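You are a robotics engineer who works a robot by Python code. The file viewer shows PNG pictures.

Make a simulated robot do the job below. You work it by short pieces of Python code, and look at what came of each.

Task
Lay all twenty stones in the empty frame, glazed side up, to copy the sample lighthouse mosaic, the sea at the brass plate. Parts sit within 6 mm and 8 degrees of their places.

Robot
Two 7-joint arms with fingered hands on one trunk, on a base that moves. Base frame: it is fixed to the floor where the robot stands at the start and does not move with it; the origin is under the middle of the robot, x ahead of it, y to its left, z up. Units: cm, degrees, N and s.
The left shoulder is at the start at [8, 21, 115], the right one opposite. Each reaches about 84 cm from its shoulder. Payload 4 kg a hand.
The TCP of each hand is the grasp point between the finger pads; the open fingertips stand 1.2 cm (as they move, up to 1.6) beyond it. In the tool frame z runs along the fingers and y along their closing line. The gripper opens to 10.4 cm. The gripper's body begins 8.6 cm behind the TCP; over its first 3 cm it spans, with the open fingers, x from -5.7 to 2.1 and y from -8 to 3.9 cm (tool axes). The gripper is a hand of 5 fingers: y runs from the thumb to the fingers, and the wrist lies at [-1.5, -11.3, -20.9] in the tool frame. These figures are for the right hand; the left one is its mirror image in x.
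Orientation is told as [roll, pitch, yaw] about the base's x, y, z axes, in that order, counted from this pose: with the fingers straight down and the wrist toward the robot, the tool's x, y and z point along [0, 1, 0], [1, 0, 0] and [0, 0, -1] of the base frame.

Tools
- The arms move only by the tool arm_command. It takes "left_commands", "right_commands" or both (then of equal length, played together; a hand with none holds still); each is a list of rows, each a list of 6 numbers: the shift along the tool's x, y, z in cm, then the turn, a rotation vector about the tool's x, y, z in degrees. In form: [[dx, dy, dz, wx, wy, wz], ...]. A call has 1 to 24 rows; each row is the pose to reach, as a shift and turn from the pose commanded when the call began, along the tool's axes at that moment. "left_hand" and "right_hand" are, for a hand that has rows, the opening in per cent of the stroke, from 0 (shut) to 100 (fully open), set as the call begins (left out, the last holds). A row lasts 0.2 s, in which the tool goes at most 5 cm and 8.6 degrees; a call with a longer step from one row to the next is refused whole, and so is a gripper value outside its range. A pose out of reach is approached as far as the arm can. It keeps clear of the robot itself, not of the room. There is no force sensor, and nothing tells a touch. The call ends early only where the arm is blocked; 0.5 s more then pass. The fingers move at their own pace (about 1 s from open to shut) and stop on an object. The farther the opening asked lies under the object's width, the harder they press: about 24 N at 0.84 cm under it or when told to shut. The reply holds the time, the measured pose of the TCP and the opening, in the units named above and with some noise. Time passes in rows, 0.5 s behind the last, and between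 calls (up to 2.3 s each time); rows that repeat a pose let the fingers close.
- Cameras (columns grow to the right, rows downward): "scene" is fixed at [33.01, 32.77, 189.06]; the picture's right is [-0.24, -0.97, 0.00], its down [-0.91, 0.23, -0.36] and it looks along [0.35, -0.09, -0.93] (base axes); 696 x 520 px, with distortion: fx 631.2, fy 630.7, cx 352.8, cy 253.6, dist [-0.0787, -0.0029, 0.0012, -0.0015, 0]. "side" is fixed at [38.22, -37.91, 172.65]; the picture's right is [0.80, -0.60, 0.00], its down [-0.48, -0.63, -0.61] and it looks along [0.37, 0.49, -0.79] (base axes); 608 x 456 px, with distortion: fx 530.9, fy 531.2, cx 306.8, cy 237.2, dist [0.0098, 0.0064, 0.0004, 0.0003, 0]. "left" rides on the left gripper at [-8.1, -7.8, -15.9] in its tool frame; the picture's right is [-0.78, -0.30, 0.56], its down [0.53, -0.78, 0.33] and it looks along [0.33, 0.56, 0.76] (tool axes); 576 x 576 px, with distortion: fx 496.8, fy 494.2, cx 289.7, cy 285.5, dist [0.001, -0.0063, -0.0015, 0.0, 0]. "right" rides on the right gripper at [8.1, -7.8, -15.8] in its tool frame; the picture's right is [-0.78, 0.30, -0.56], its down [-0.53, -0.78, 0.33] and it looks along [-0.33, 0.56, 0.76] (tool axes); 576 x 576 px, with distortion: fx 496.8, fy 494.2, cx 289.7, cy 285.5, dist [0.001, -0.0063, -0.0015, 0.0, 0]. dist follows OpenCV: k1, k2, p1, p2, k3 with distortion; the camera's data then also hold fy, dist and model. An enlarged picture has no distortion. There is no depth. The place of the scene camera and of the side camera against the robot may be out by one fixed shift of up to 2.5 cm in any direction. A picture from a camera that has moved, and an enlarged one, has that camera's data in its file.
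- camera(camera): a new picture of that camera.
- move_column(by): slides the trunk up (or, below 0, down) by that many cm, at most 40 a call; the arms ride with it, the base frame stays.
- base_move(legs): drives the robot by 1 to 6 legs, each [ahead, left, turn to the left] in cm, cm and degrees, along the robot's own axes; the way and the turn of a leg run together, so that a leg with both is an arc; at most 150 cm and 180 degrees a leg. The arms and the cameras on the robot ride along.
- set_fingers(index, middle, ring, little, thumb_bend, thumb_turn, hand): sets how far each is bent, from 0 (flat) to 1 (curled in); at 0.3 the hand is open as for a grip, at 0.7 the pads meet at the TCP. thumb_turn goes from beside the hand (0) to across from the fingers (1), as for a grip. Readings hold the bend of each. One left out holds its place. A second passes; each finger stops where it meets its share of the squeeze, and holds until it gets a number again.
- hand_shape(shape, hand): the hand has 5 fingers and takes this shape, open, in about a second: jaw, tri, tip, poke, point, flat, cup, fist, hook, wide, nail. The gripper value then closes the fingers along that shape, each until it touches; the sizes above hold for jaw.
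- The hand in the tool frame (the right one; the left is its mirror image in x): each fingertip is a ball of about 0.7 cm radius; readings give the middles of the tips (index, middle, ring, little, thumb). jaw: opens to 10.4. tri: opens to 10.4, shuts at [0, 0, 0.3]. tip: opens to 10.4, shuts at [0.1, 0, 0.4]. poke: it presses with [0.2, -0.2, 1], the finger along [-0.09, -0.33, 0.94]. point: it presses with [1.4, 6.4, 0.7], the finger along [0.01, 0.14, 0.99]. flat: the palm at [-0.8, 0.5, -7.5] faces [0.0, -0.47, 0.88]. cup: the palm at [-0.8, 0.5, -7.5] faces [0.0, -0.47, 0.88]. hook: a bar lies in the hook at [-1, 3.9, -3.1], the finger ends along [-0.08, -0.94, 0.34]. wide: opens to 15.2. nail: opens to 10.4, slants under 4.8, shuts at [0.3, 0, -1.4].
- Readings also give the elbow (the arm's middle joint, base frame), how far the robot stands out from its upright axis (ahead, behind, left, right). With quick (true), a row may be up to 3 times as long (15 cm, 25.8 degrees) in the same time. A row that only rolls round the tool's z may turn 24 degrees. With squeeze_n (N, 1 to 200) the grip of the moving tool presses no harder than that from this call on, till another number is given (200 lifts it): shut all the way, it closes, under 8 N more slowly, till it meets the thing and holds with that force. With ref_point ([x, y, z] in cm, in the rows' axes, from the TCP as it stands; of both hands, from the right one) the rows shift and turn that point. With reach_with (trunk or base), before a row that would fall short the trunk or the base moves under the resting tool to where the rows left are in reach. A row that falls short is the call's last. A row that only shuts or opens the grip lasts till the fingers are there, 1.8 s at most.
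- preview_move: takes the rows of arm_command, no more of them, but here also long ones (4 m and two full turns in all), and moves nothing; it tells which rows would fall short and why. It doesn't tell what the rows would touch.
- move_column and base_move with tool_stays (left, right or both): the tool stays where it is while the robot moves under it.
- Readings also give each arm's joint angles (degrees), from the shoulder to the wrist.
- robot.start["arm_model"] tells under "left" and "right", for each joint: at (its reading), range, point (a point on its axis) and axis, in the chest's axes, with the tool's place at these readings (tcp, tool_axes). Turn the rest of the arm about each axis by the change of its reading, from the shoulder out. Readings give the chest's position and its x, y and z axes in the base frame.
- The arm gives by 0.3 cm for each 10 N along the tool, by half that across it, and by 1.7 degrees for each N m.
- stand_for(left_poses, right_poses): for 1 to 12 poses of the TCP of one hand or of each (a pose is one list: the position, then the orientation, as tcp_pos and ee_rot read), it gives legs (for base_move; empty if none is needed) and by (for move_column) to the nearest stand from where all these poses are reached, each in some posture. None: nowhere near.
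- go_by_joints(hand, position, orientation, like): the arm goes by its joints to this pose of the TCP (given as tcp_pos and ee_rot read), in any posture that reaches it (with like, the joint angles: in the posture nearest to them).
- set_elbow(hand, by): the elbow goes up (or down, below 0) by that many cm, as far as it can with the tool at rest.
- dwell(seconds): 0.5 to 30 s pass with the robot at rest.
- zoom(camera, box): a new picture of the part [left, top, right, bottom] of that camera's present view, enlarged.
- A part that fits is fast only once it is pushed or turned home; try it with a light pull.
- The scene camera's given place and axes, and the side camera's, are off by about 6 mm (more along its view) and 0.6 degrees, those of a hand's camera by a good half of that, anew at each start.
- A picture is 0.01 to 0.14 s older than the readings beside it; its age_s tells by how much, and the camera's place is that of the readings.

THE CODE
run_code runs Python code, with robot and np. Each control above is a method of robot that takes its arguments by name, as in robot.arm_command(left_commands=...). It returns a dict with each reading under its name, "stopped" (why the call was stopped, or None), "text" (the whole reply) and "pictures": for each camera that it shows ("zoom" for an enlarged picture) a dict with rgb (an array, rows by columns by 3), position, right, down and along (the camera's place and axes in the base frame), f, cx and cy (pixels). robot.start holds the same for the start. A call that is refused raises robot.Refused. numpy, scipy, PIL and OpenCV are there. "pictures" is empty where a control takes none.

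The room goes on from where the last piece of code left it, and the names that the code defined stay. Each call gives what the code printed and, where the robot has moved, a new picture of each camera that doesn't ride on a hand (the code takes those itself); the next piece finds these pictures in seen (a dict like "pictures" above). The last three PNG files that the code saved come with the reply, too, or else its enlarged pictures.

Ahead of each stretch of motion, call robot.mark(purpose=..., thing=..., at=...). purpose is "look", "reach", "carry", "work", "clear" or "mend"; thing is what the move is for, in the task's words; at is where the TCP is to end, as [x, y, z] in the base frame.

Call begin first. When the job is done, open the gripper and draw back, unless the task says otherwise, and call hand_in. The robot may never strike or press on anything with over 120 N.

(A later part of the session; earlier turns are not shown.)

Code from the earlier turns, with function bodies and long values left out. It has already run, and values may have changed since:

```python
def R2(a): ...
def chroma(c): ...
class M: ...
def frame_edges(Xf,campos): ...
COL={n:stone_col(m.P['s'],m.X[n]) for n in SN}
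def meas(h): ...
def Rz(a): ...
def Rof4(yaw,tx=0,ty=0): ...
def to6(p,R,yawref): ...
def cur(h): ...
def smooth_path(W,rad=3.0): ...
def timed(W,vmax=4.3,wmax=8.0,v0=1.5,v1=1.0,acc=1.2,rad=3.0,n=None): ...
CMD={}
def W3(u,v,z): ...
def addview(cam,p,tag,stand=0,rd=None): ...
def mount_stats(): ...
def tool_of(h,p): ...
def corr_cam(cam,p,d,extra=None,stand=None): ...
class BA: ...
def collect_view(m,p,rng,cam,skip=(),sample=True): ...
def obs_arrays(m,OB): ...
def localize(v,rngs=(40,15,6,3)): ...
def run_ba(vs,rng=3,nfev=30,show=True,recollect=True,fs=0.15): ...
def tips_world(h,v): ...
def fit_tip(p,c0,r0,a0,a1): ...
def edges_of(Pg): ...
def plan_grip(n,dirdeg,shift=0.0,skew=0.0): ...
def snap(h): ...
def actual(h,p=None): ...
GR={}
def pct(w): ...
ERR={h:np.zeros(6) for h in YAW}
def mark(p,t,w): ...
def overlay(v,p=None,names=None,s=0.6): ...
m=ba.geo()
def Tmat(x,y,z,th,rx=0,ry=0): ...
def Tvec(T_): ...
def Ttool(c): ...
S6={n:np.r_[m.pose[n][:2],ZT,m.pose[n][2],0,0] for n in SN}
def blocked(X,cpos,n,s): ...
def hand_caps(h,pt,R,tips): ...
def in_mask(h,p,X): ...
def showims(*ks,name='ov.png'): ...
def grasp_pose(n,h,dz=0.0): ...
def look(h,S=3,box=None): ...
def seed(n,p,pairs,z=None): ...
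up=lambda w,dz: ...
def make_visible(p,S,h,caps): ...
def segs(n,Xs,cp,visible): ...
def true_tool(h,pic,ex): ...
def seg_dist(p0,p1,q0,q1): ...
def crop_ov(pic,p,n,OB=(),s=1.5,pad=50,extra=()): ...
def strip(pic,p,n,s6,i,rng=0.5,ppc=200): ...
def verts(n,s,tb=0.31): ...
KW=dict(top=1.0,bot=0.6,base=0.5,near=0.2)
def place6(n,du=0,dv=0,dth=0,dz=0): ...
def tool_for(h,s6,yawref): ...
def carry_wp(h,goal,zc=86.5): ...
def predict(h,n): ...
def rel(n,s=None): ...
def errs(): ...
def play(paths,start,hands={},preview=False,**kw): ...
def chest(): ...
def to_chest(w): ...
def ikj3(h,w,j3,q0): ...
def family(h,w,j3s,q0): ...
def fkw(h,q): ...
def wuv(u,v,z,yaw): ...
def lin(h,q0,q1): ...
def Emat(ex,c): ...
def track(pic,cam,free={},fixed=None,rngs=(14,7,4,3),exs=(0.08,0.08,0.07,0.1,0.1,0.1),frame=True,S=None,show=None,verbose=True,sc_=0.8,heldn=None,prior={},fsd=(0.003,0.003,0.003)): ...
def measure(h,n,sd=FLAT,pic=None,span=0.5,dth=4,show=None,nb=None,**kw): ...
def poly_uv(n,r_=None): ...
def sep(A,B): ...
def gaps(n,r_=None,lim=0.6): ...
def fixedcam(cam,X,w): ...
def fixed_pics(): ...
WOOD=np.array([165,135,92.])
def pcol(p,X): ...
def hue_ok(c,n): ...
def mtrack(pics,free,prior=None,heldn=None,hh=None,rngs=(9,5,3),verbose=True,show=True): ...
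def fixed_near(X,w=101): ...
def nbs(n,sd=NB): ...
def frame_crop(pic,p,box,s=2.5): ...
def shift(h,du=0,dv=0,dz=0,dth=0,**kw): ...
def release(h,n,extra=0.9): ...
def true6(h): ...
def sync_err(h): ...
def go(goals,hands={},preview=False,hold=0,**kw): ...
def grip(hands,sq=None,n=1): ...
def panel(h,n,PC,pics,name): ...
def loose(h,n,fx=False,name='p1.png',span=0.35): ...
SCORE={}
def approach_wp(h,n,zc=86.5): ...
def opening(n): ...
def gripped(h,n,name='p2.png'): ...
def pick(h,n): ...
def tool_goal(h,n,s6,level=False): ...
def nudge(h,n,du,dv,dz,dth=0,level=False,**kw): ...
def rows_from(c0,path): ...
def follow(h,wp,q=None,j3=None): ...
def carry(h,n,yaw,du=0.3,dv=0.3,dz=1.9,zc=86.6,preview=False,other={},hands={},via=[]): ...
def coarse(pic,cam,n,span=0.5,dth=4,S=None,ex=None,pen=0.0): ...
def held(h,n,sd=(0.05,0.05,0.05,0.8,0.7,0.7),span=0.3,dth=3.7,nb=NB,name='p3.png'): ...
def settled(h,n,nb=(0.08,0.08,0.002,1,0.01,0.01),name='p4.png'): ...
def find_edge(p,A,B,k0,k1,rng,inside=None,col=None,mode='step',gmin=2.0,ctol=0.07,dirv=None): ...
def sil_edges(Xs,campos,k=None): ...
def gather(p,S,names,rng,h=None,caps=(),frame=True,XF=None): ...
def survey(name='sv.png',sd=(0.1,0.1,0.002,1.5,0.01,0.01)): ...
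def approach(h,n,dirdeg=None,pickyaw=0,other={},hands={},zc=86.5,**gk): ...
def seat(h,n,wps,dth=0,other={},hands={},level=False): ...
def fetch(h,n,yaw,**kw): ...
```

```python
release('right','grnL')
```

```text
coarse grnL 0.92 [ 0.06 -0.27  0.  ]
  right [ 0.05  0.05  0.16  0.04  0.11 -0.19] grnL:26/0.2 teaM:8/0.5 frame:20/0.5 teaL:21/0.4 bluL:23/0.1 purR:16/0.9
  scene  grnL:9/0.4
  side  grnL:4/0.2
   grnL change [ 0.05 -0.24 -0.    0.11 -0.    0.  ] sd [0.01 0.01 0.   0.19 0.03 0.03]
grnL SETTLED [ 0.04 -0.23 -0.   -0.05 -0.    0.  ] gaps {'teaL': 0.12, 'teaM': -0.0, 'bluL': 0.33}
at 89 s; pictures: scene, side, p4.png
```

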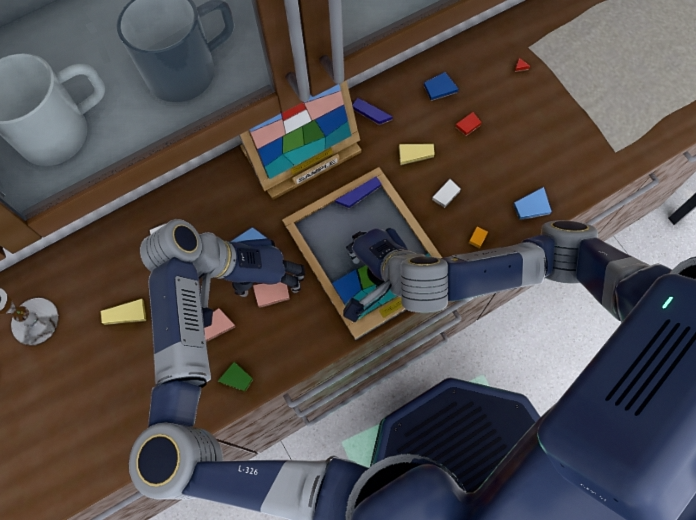

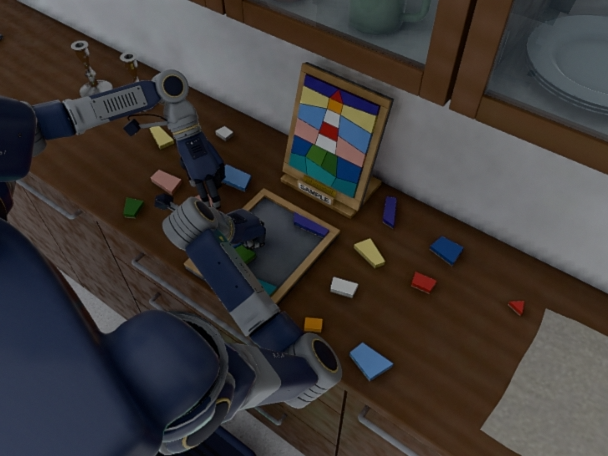

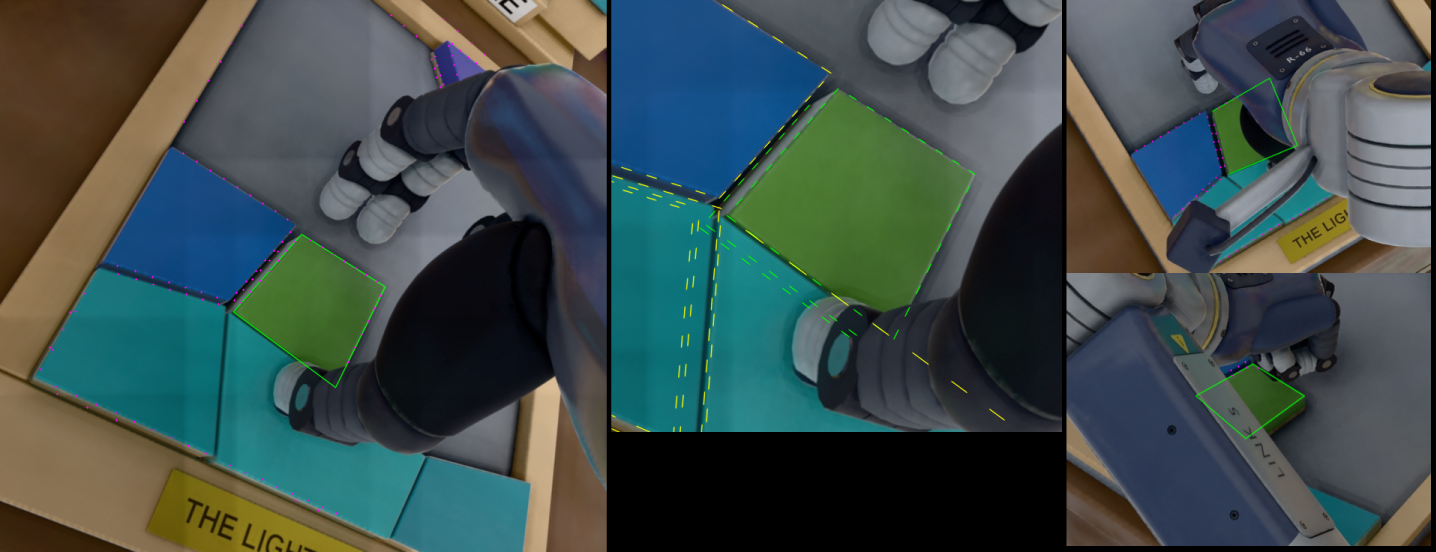

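```python
if approach('right','skyL',90,75):
    survey(); loose('left','pnkL',name=None); fetch('left','pnkL',-97)
```

```text
skyL pick yaw 75 every row is in reach
right rows 11 off [-0.04  0.14 -0.01 -0.01 -0.22  0.26] q [81, 50, -72, 95, 85, -94, -68] elb [ 45. -39.  95.] t 92.5
  coarse skyL 0.94 [-0.21  0.09  0.6 ]
  right [ 0.12 -0.08  0.08 -0.06 -0.03 -0.08] frame:9/1.0 skyL:62/0.2 purR:11/0.5 oran:29/0.1
   skyL change [-0.02 -0.   -0.    0.07 -0.   -0.  ] sd [0.03 0.02 0.   0.13 0.01 0.01]
skyL tcp over counter 4.15 hand off grasp [ 0.13  0.03  2.47 -0.16 -0.16  0.24]
  purR [ 0.06 -0.09  1.87] {'rimR': 0.03, 'rimT': 0.06}
  teaL [-0.07 -0.05  0.64] {'teaM': -0.01, 'bluL': 0.16, 'grnL': 0.21, 'rimL': 0.03, 'rimB': 0.04}
  teaM [-0.14 -0.11  0.03] {'teaL': -0.01, 'teaR': 0.05, 'bluL': 0.25, 'grnL': 0.02, 'rimB': 0.0}
  teaR [-0.16 -0.08 -0.83] {'teaM': 0.05, 'rimR': 0.25, 'rimB': -0.0}
  bluL [-0.11  0.    0.35] {'teaL': 0.16, 'teaM': 0.25, 'grnL': 0.31, 'rimL': -0.0}
  grnL [ 0.04 -0.22  0.14] {'teaL': 0.21, 'teaM': 0.02, 'bluL': 0.31}
  coarse pnkL 0.91 [-0.15 -0.18  0.  ]
  left [ 0.15  0.13  0.04  0.1  -0.1   0.03] frame:14/0.3 grnL:2/0.3 pnkR:2/1.1 pnkL:44/0.8 bluL:9/0.2
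   pnkL change [ 0.08 -0.02 -0.   -0.13  0.    0.  ] sd [0.05 0.02 0.   0.15 0.01 0.01]
pnkL tcp over counter 4.11 hand off grasp [-0.07  0.04  2.43 -0.21  0.23 -0.13]
left rows 3 off [-0.16 -0.18  0.02  0.34 -0.01 -0.47] q [42, 71, -87, 60, 109, -86, -95] elb [-40. -21. 105.] t 93.4
  coarse pnkL 0.85 [-0.15 -0.15  0.  ]
  left [ 0.02  0.13  0.05  0.07 -0.05 -0.  ] frame:3/0.6 pnkL:46/0.2 bluL:3/0.8
   pnkL change [-0.08 -0.   -0.    0.05  0.    0.  ] sd [0.07 0.03 0.   0.15 0.01 0.01]
pnkL tcp over counter 1.75 hand off grasp [-0.05 -0.03  0.07  0.29  0.07 -0.42]
  coarse pnkL 0.87 [-0.06 -0.15  0.  ]
  left [ 0.13  0.09  0.04  0.09 -0.09 -0.01] frame:2/1.7 pnkR:1/0.4 pnkL:39/0.2 bluL:3/1.5
  scene  pnkL:24/0.2
  side  pnkL:23/0.1
   pnkL change [ 0.12 -0.06 -0.01 -0.38  0.04  0.03] sd [0.01 0.01 0.01 0.16 0.23 0.27]
pnkL IN HAND [ 0.03 -0.19  1.79] tips [[-0.86, 3.35, 0.35], [0.96, 3.39, 0.42], [0.01, -3.81, 0.35]] span-w 1.27
(7, 'every row is in reach')
left rows 7 off [-0.17  0.02 -0.12 -0.32  0.12  0.08] q [36, 72, -88, 80, 103, -68, -60] elb [-38. -19. 106.] t 96.6
  coarse pnkL 0.84 [ 0.   -0.06  0.  ]
  left [ 0.09  0.   -0.07  0.01 -0.15  0.08] grnL:20/0.3 teaM:3/3.2 whiB:12/0.3 frame:18/0.3 pnkL:39/0.3 teaL:4/0.4 bluL:31/0.7 yelL:2/0.9 redQ:2/1.9
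  scene  pnkL:26/1.2
  side  pnkL:25/0.7
   pnkL change [ 0.03 -0.03 -0.01  0.3   0.4   0.13] sd [0.01 0.01 0.01 0.15 0.28 0.31]
pnkL REL [ 0.32  0.31  1.73  0.06  0.54 -0.08] slip [ 0.07  0.02 -0.01  0.3  -0.01  0.42] gaps {'bluL': 0.37, 'rimL': 0.44} tcp over floor 3.52
at 97 s; pictures: scene, side, sv.png, p2.png, p3.png
```

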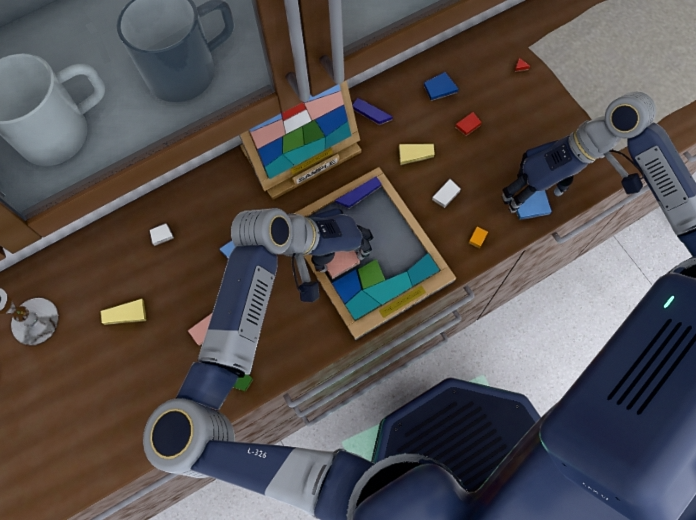

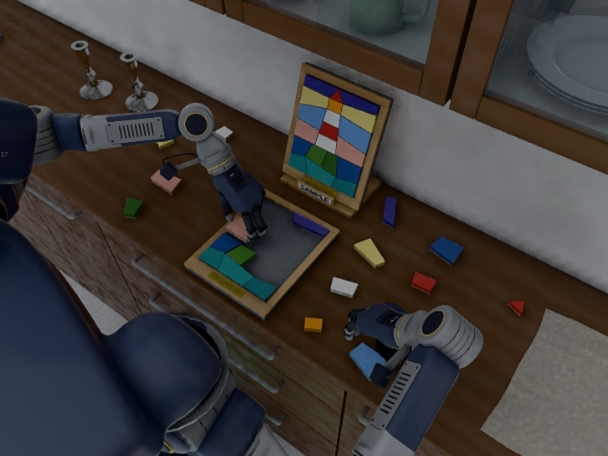

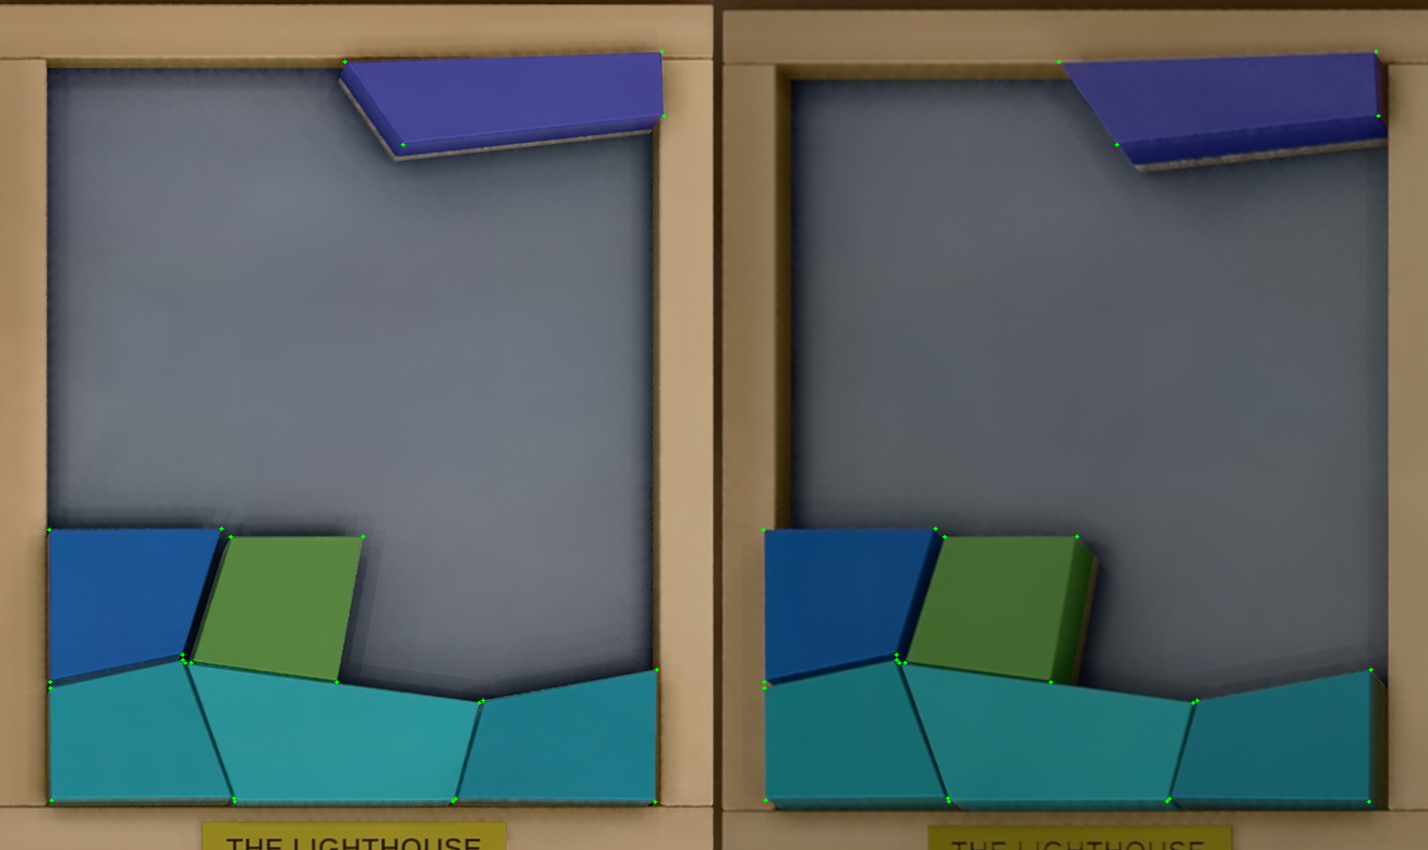

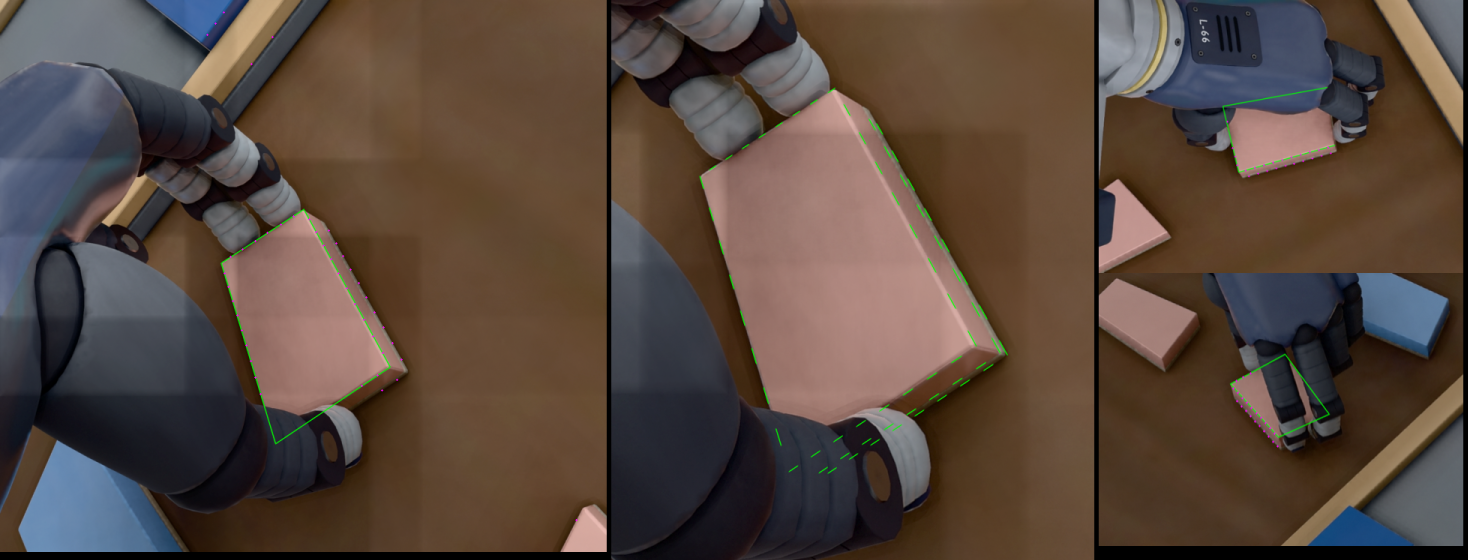

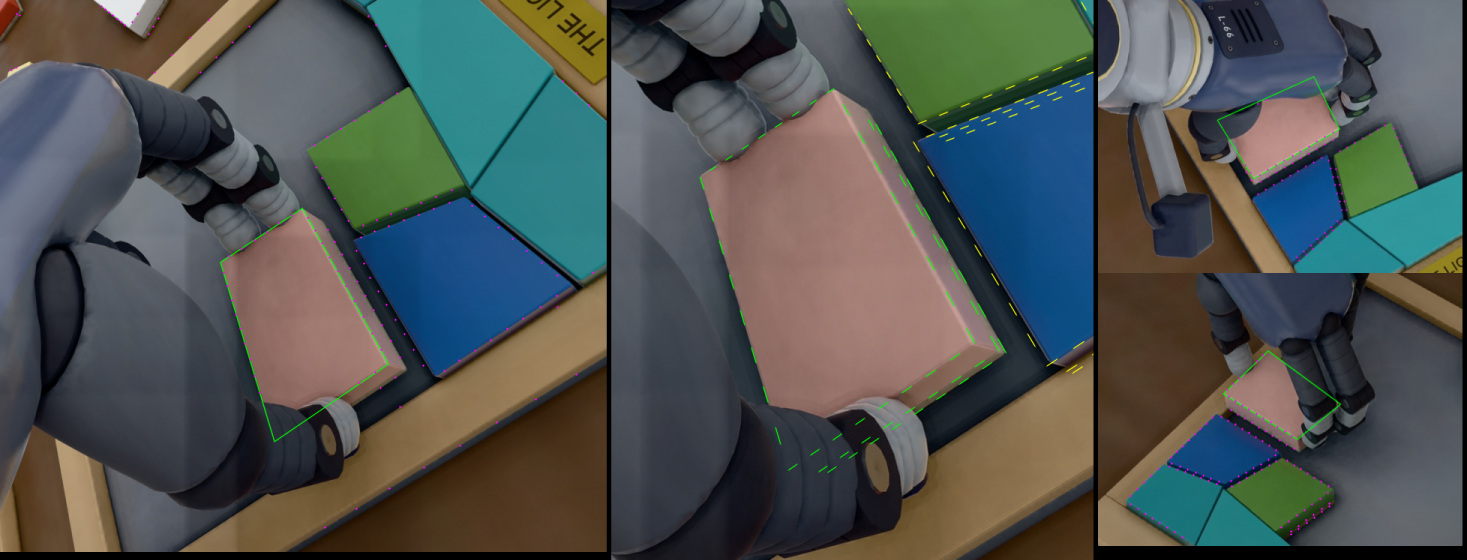

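```python
def good(n,du,dv,tol=0.17,zmax=1.2,rimmin=-0.03):
    r_=rel(n); g=gaps(n); rims=[v for k,v in g.items() if k[:3]=='rim']
    ok=SCORE[n]>0.75 and abs(r_[0]-du)<tol and abs(r_[1]-dv)<tol and abs(r_[3])<2.5 and r_[2]<zmax and all(v>(rimmin if r_[2]>0.62 else -0.1) for v in rims) and all(v>-0.13 for v in g.values())
    print('good' if ok else 'NOT GOOD'); return ok
seat('left','pnkL',[(0.2,0.2,2.2),(-0.06,-0.13,2.18)])
if good('pnkL',-0.06,-0.13,zmax=0.62): release('left','pnkL')
```

```text
left rows 5 off [-0.02 -0.1   0.09 -0.07 -0.01 -0.05] q [38, 71, -89, 80, 102, -67, -61] elb [-39. -20. 106.] t 97.9
  coarse pnkL 0.95 [0. 0. 0.]
  left [ 0.05  0.01 -0.04 -0.08 -0.06  0.04] grnL:21/0.2 teaM:10/0.4 whiB:7/0.5 frame:13/0.3 pnkL:28/0.3 teaL:7/0.4 bluL:22/0.2 yelL:3/1.9
  scene  pnkL:14/0.6
  side  pnkL:15/0.6
   pnkL change [-0.01  0.01  0.01  0.09  0.53  0.03] sd [0.01 0.01 0.01 0.18 0.3  0.32]
pnkL REL [ 0.05 -0.13  0.48  0.07  0.57 -0.2 ] slip [0.06 0.01 0.01 0.39 0.13 0.52] gaps {'bluL': -0.08, 'grnL': 0.22, 'rimL': 0.16} tcp over floor 2.25
good
  coarse pnkL 0.99 [ 0.03 -0.06 -0.6 ]
  left [ 0.05 -0.01 -0.02 -0.03 -0.07  0.05] grnL:21/0.3 teaM:10/0.4 whiB:7/0.4 frame:14/0.6 pnkL:23/0.1 teaL:7/0.3 bluL:22/0.3 yelL:3/1.9
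  scene  pnkL:10/0.4
  side  pnkL:8/0.4
   pnkL change [ 0.05 -0.05 -0.   -0.92 -0.    0.  ] sd [0.01 0.   0.   0.14 0.03 0.03]
pnkL SETTLED [ 0.11 -0.1  -0.   -0.85 -0.    0.  ] gaps {'bluL': -0.07, 'grnL': 0.2, 'rimL': 0.2}
at 99 s; pictures: scene, side, p3.png, p4.png
```

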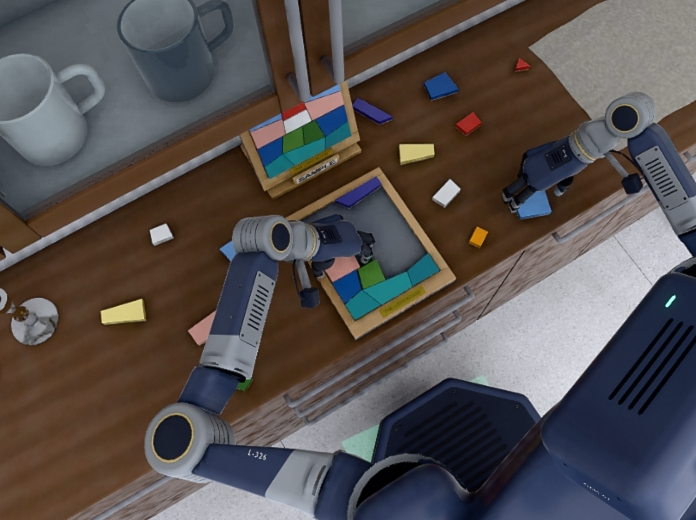

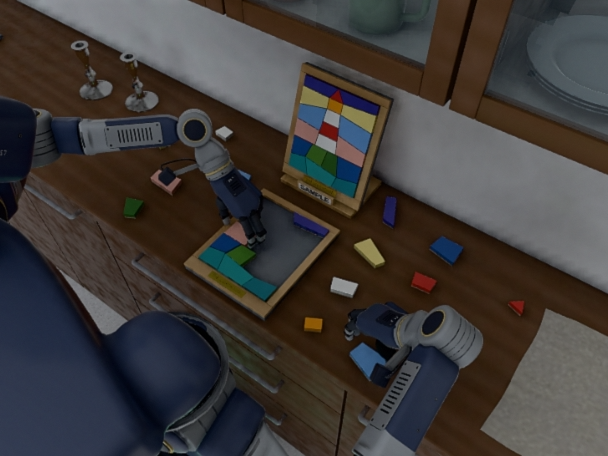

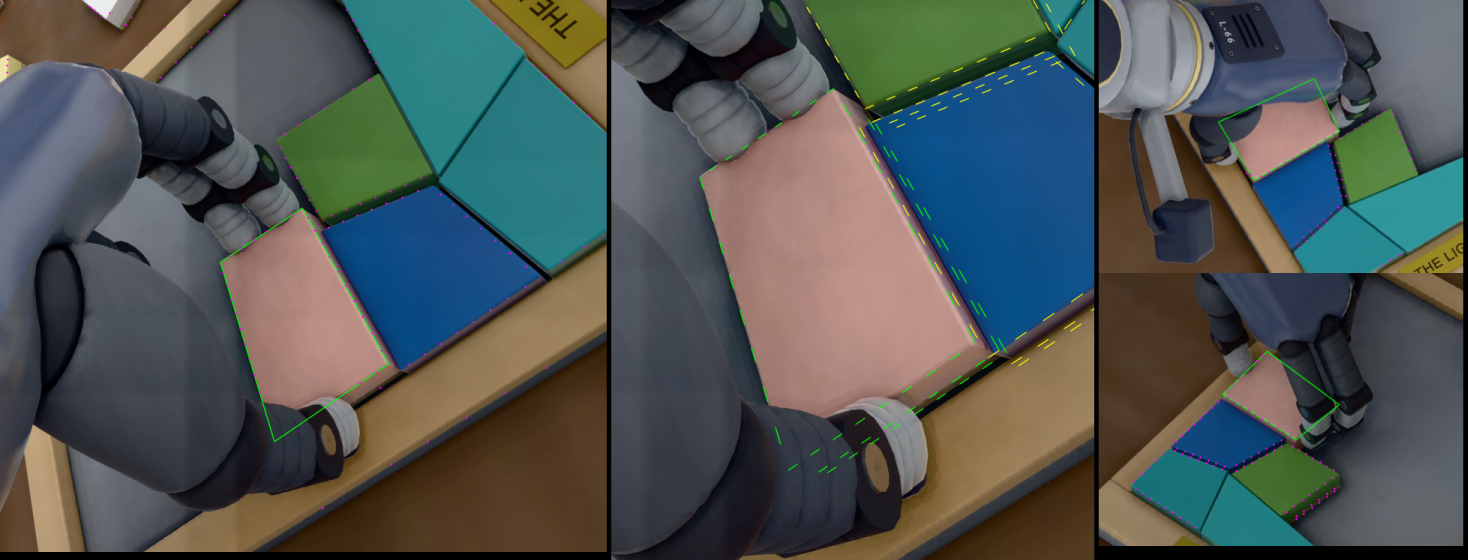

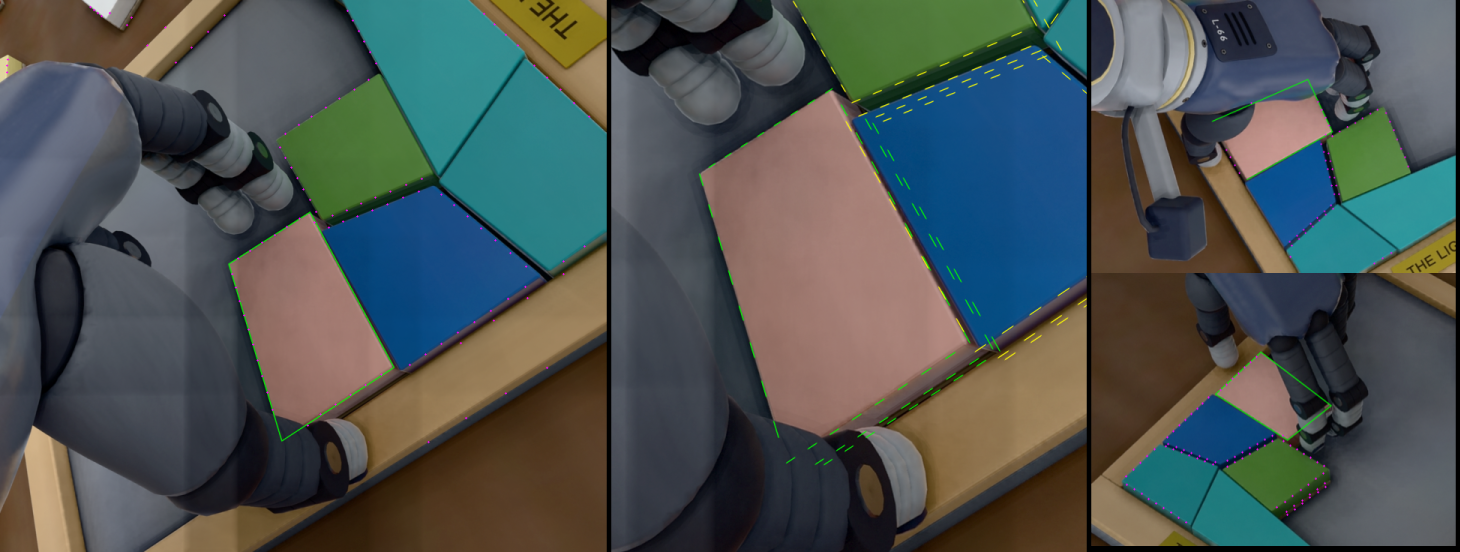

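```python
if approach('left','grnD',0,-152):
    survey(); loose('right','skyL',name=None); fetch('right','skyL',90)
```

```text
grnD pick yaw -152 every row is in reach
left rows 9 off [-0.23  0.26 -0.03  0.23 -0.22 -0.07] q [56, 84, -103, 72, 114, -103, -136] elb [-46. -26. 112.] t 101.5
  coarse grnD 0.92 [-0.24  0.12  0.6 ]
  left [ 0.11 -0.02  0.12 -0.04 -0.03  0.03] grnD:53/0.2
   grnD change [-0.13  0.02 -0.    0.06 -0.   -0.  ] sd [0.07 0.07 0.   0.17 0.01 0.01]
grnD tcp over counter 4.18 hand off grasp [ 0.03  0.21  2.5   0.2  -0.23 -0.01]
  purR [ 0.06 -0.09  1.87] {'rimR': 0.03, 'rimT': 0.06}
  teaL [-0.07 -0.05  0.61] {'teaM': -0.0, 'bluL': 0.22, 'grnL': 0.21, 'rimL': 0.03, 'rimB': 0.04}
  teaM [-0.14 -0.11  0.03] {'teaL': -0.0, 'teaR': 0.05, 'bluL': 0.31, 'grnL': 0.02, 'rimB': 0.0}
  teaR [-0.16 -0.08 -0.83] {'teaM': 0.05, 'rimR': 0.25, 'rimB': -0.0}
  bluL [-0.09  0.07  0.23] {'teaL': 0.22, 'teaM': 0.31, 'grnL': 0.32, 'pnkL': -0.09, 'rimL': 0.02}
  grnL [ 0.04 -0.22  0.17] {'teaL': 0.21, 'teaM': 0.02, 'bluL': 0.32, 'pnkL': 0.2}
  pnkL [ 0.1  -0.09 -0.74] {'bluL': -0.09, 'grnL': 0.2, 'rimL': 0.2}
  coarse skyL 0.94 [-0.21  0.09  0.  ]
  right [ 0.13 -0.08  0.08 -0.06 -0.03 -0.08] frame:9/0.9 skyL:62/0.2 purR:11/0.4 oran:31/0.1
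   skyL change [ 0.   -0.   -0.   -0.01 -0.   -0.  ] sd [0.03 0.02 0.   0.13 0.01 0.01]
skyL tcp over counter 4.15 hand off grasp [ 0.15  0.05  2.47 -0.19 -0.14  0.24]
right rows 3 off [-0.18  0.07 -0.05 -0.02  0.02 -0.2 ] q [83, 46, -74, 93, 82, -92, -71] elb [ 44. -40.  94.] t 102.5
  coarse skyL 0.9 [-0.15  0.15  0.  ]
  right [ 0.13 -0.13  0.02  0.   -0.04 -0.07] whiB:7/0.1 frame:2/0.4 skyL:64/0.3 oran:20/0.3
   skyL change [ 0.02  0.02 -0.    0.09 -0.   -0.  ] sd [0.03 0.02 0.   0.14 0.01 0.01]
skyL tcp over counter 1.65 hand off grasp [-0.05 -0.09 -0.03 -0.18  0.02 -0.24]
  coarse skyL 0.91 [-0.18  0.18 -0.6 ]
  right [ 0.16 -0.18  0.03  0.03 -0.04  0.02] whiB:7/0.2 frame:2/0.0 skyL:52/0.4 oran:20/0.6
  scene  skyL:37/0.1
  side  skyL:41/0.1
   skyL change [ 0.03  0.03 -0.01 -0.19 -0.2  -0.32] sd [0.01 0.01 0.01 0.13 0.23 0.26]
skyL IN HAND [-0.06 -0.3   1.69] tips [[0.86, 3.6, 0.37], [-0.96, 3.57, 0.43], [0.02, -3.82, 0.36]] span-w 1.04
(13, 'every row is in reach')
right rows 13 off [-0.24  0.2  -0.21  0.42  0.02  0.2 ] q [10, 64, -67, 63, 83, -70, -47] elb [ 28. -15. 101.] t 107.4
  coarse skyL 0.84 [0. 0. 0.]
  right [ 0.15 -0.14  0.09 -0.05 -0.05 -0.03] grnL:13/1.3 frame:9/0.1 pnkL:31/0.3 teaL:3/0.3 skyR:20/0.3 bluL:15/0.3 skyL:54/0.5
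  scene  skyL:38/0.3
  side  skyL:44/0.2
   skyL change [ 0.01 -0.03 -0.01  0.39 -0.58  1.98] sd [0.01 0.01 0.02 0.12 0.22 0.23]
skyL REL [ 0.27  0.24  1.77  0.78 -0.71  2.12] slip [ 0.03 -0.   -0.01  0.39 -2.06  0.04] gaps {'pnkL': 0.37, 'rimL': 0.37} tcp over floor 3.47
at 107 s; pictures: scene, side, sv.png, p2.png, p3.png
```

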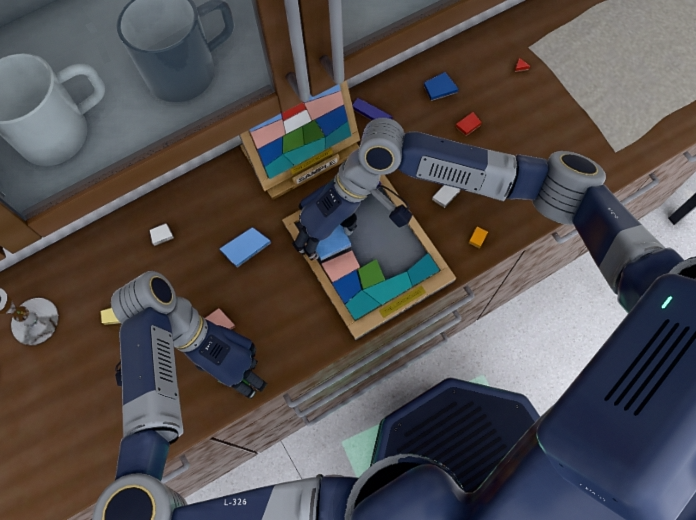

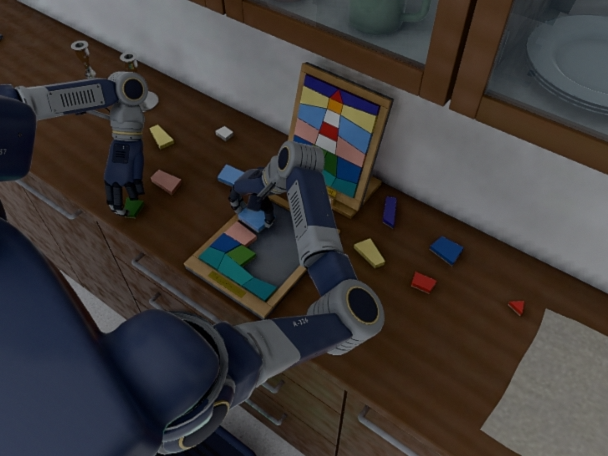

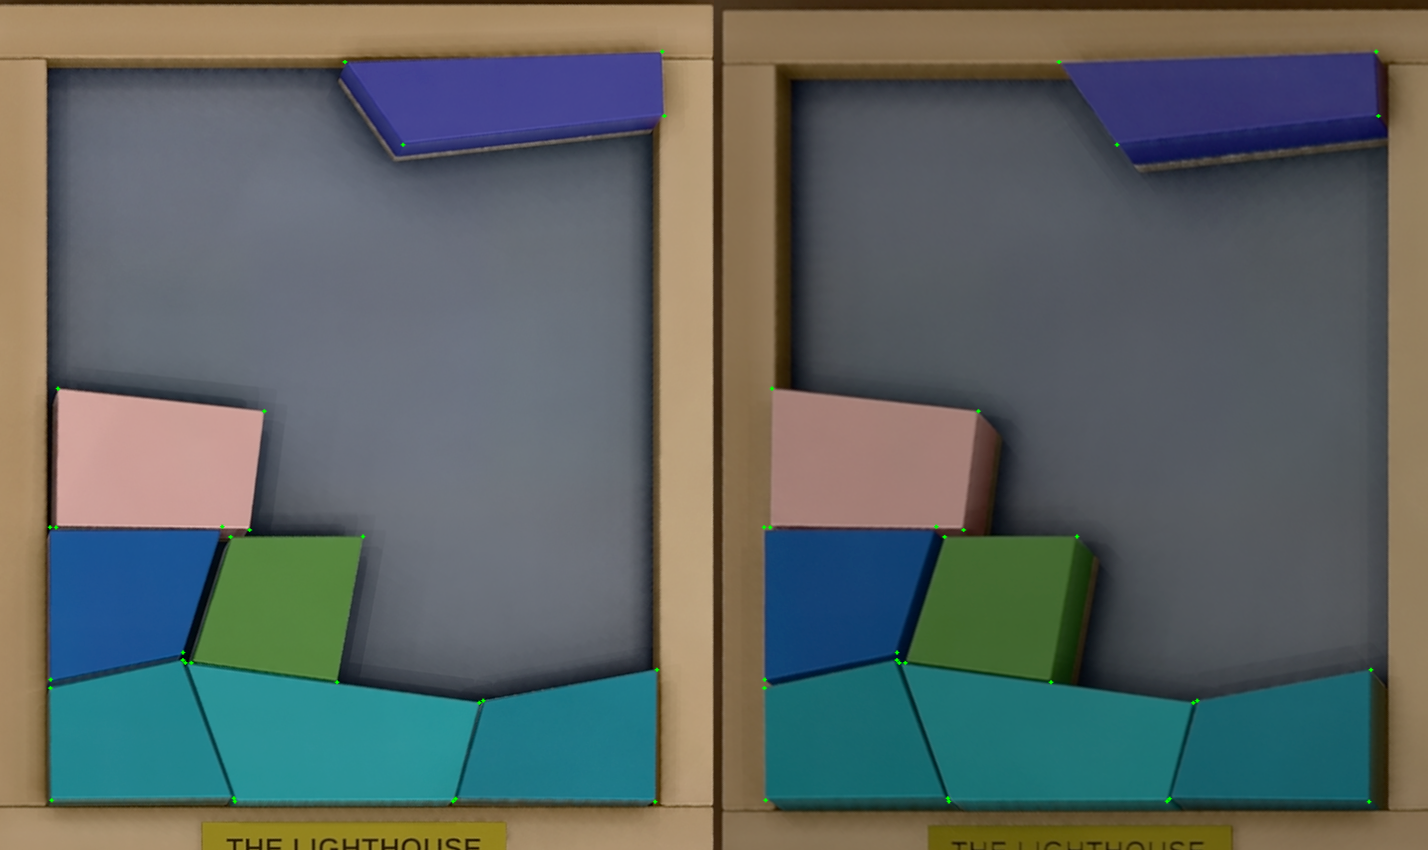

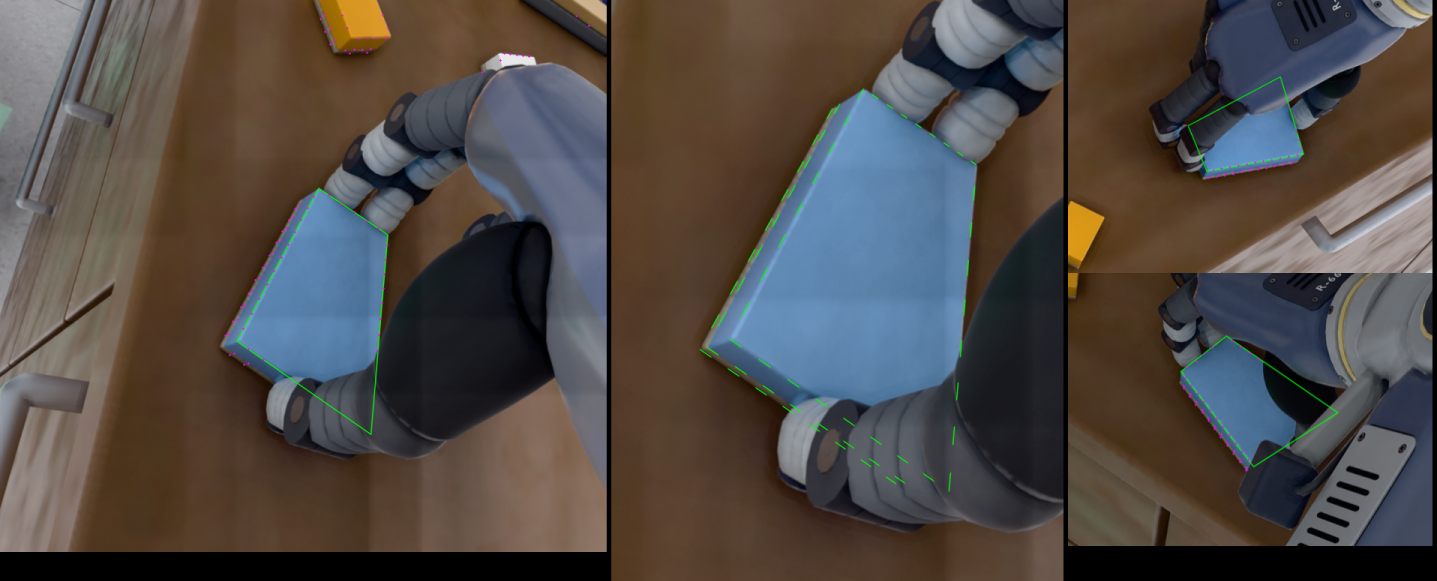

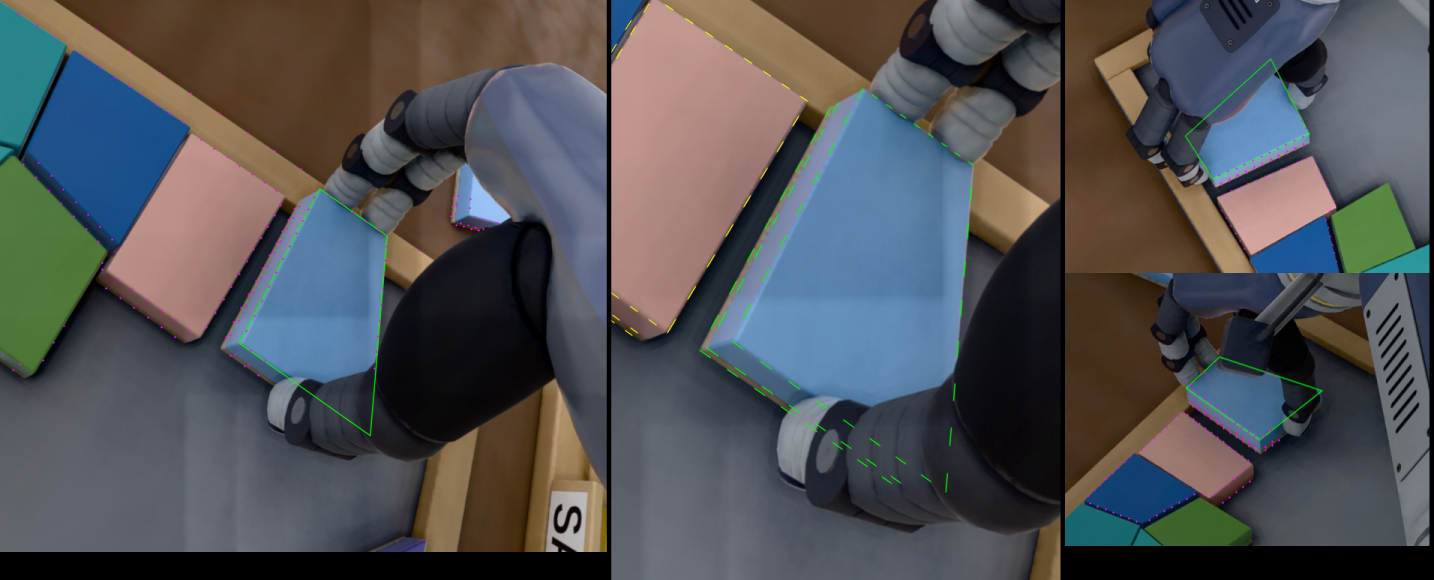

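```python
def inside_of(X,k,s):
    q=(X[:2]-s[:2])@R2(s[3]); Pg=m.poly[k]; _,Nn,_=edges_of(Pg); return (Nn@q-(Nn*Pg).sum(1)).max()<0
def gather(p,S,names,rng,h=None,caps=(),frame=True,XF=None):
    OB=[]; cp=p['position']; visible=make_visible(p,S,h,caps)
    for n in names:
        Xs=verts(n,S[n]); k=len(m.poly[n]); ct=Xs[:k].mean(0); near_=[o for o in S if o!=n and abs(S[o][2]-S[n][2])<0.2 and np.linalg.norm(S[o][:2]-S[n][:2])<9]
        for i,j,kind,a,b in segs(n,Xs,cp,visible):
            Xm=Xs[i%k]+(Xs[j%k]-Xs[i%k])*(a+b)/2; dd=ct-Xm
            if not hue_ok(pcol(p,Xm+dd/np.linalg.norm(dd)*0.35),n): continue
            t=Xs[j%k]-Xs[i%k]; out=np.array([t[1],-t[0],0])/np.linalg.norm(t); adj=[o for o in near_ if inside_of(Xm+out*0.45,o,S[o])]; w=KW[kind]
            if adj:
                if kind not in('top','near'): continue
                e=find_edge(p,Xs[i],Xs[j],a,b,rng,ct,gmin=1.5,dirv=-COL[n]); w=0.5 if kind=='top' else 0.35
            elif kind=='top': e=find_edge(p,Xs[i],Xs[j],a,b,rng,Xs.mean(0),COL[n],ctol=0.16,gmin=2.0)
            elif kind=='near': e=find_edge(p,Xs[i],Xs[j],a,b,min(rng,3.5),gmin=1.2)
            elif kind=='base': e=find_edge(p,Xs[i],Xs[j],a,b,min(rng,5),ct,gmin=1.5,dirv=(-1,-1,-1))
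            elif n[:3] in('whi','yel','pnk'): continue
            else: e=find_edge(p,Xs[i],Xs[j],a,b,min(rng,4),ct,gmin=1.2,dirv=chroma([125,115,100])-chroma(COL[n]))
            if e: OB.append((n,i,j,e[0],w*min(1,e[1]/4)))
    if frame:
        for i,j in frame_edges(XF,cp):
            ks=np.linspace(0.02,0.98,21); vis=[visible(XF[i]+(XF[j]-XF[i])*a,None) for a in ks]
            for a,b,va,vb in zip(ks,ks[1:],vis,vis[1:]):
                if not(va and vb): continue
                t=(a+b)/2; i0,j0=i%4,j%4; o_=XF[i0]+(XF[j0]-XF[i0])*t; i_=XF[8+i0]+(XF[8+j0]-XF[8+i0])*t
                ins=(i_*0.85+o_*0.15) if i>=8 else (o_*0.85+i_*0.15); c=pcol(p,ins); top=(i//4)%2==0
                if c is None or np.linalg.norm(chroma(c)-chroma(WOOD))>0.08 or c.sum()<190: continue
                e=find_edge(p,XF[i],XF[j],a,b,max(rng,4)*1.5,(o_+i_)/2,WOOD,ctol=0.085,gmin=5) if top else find_edge(p,XF[i],XF[j],a,b,max(rng,4),(o_+i_)/2,gmin=2.5,dirv=(-0.8,-0.45,0.1))
                if e: OB.append(('frame',i,j,e[0],0.8 if top else 0.5))
    return OB
S6['bluL']=place6('bluL',-0.11,-0.01,0.3)
seat('right','skyL',[(0.2,0.12,2.2),(-0.07,-0.19,2.15)])
if good('skyL',-0.07,-0.19,zmax=0.62): release('right','skyL')
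```

```text
right rows 5 off [-0.09  0.21  0.05 -0.02 -0.06  0.04] q [10, 62, -67, 64, 81, -69, -47] elb [ 28. -15. 100.] t 109.3
  coarse skyL 0.89 [ 0.   0.  -0.6]
  right [ 0.09 -0.05 -0.06 -0.04 -0.04  0.02] grnL:6/0.9 skyL:25/0.4 bluL:15/0.7 pnkL:1/0.7 skyR:4/1.6
  scene  skyL:13/2.0
  side  skyL:15/2.5
   skyL change [-0.01 -0.01  0.   -0.87 -0.15 -0.42] sd [0.01 0.02 0.03 0.22 0.29 0.39]
skyL REL [-0.2  -0.16  0.45 -1.17 -0.3  -0.28] slip [ 0.03 -0.02  0.   -0.78  0.36 -0.27] gaps {'pnkL': -0.04, 'rimL': -0.11} tcp over floor 2.14
NOT GOOD
at 109 s; pictures: scene, side, p3.png
```

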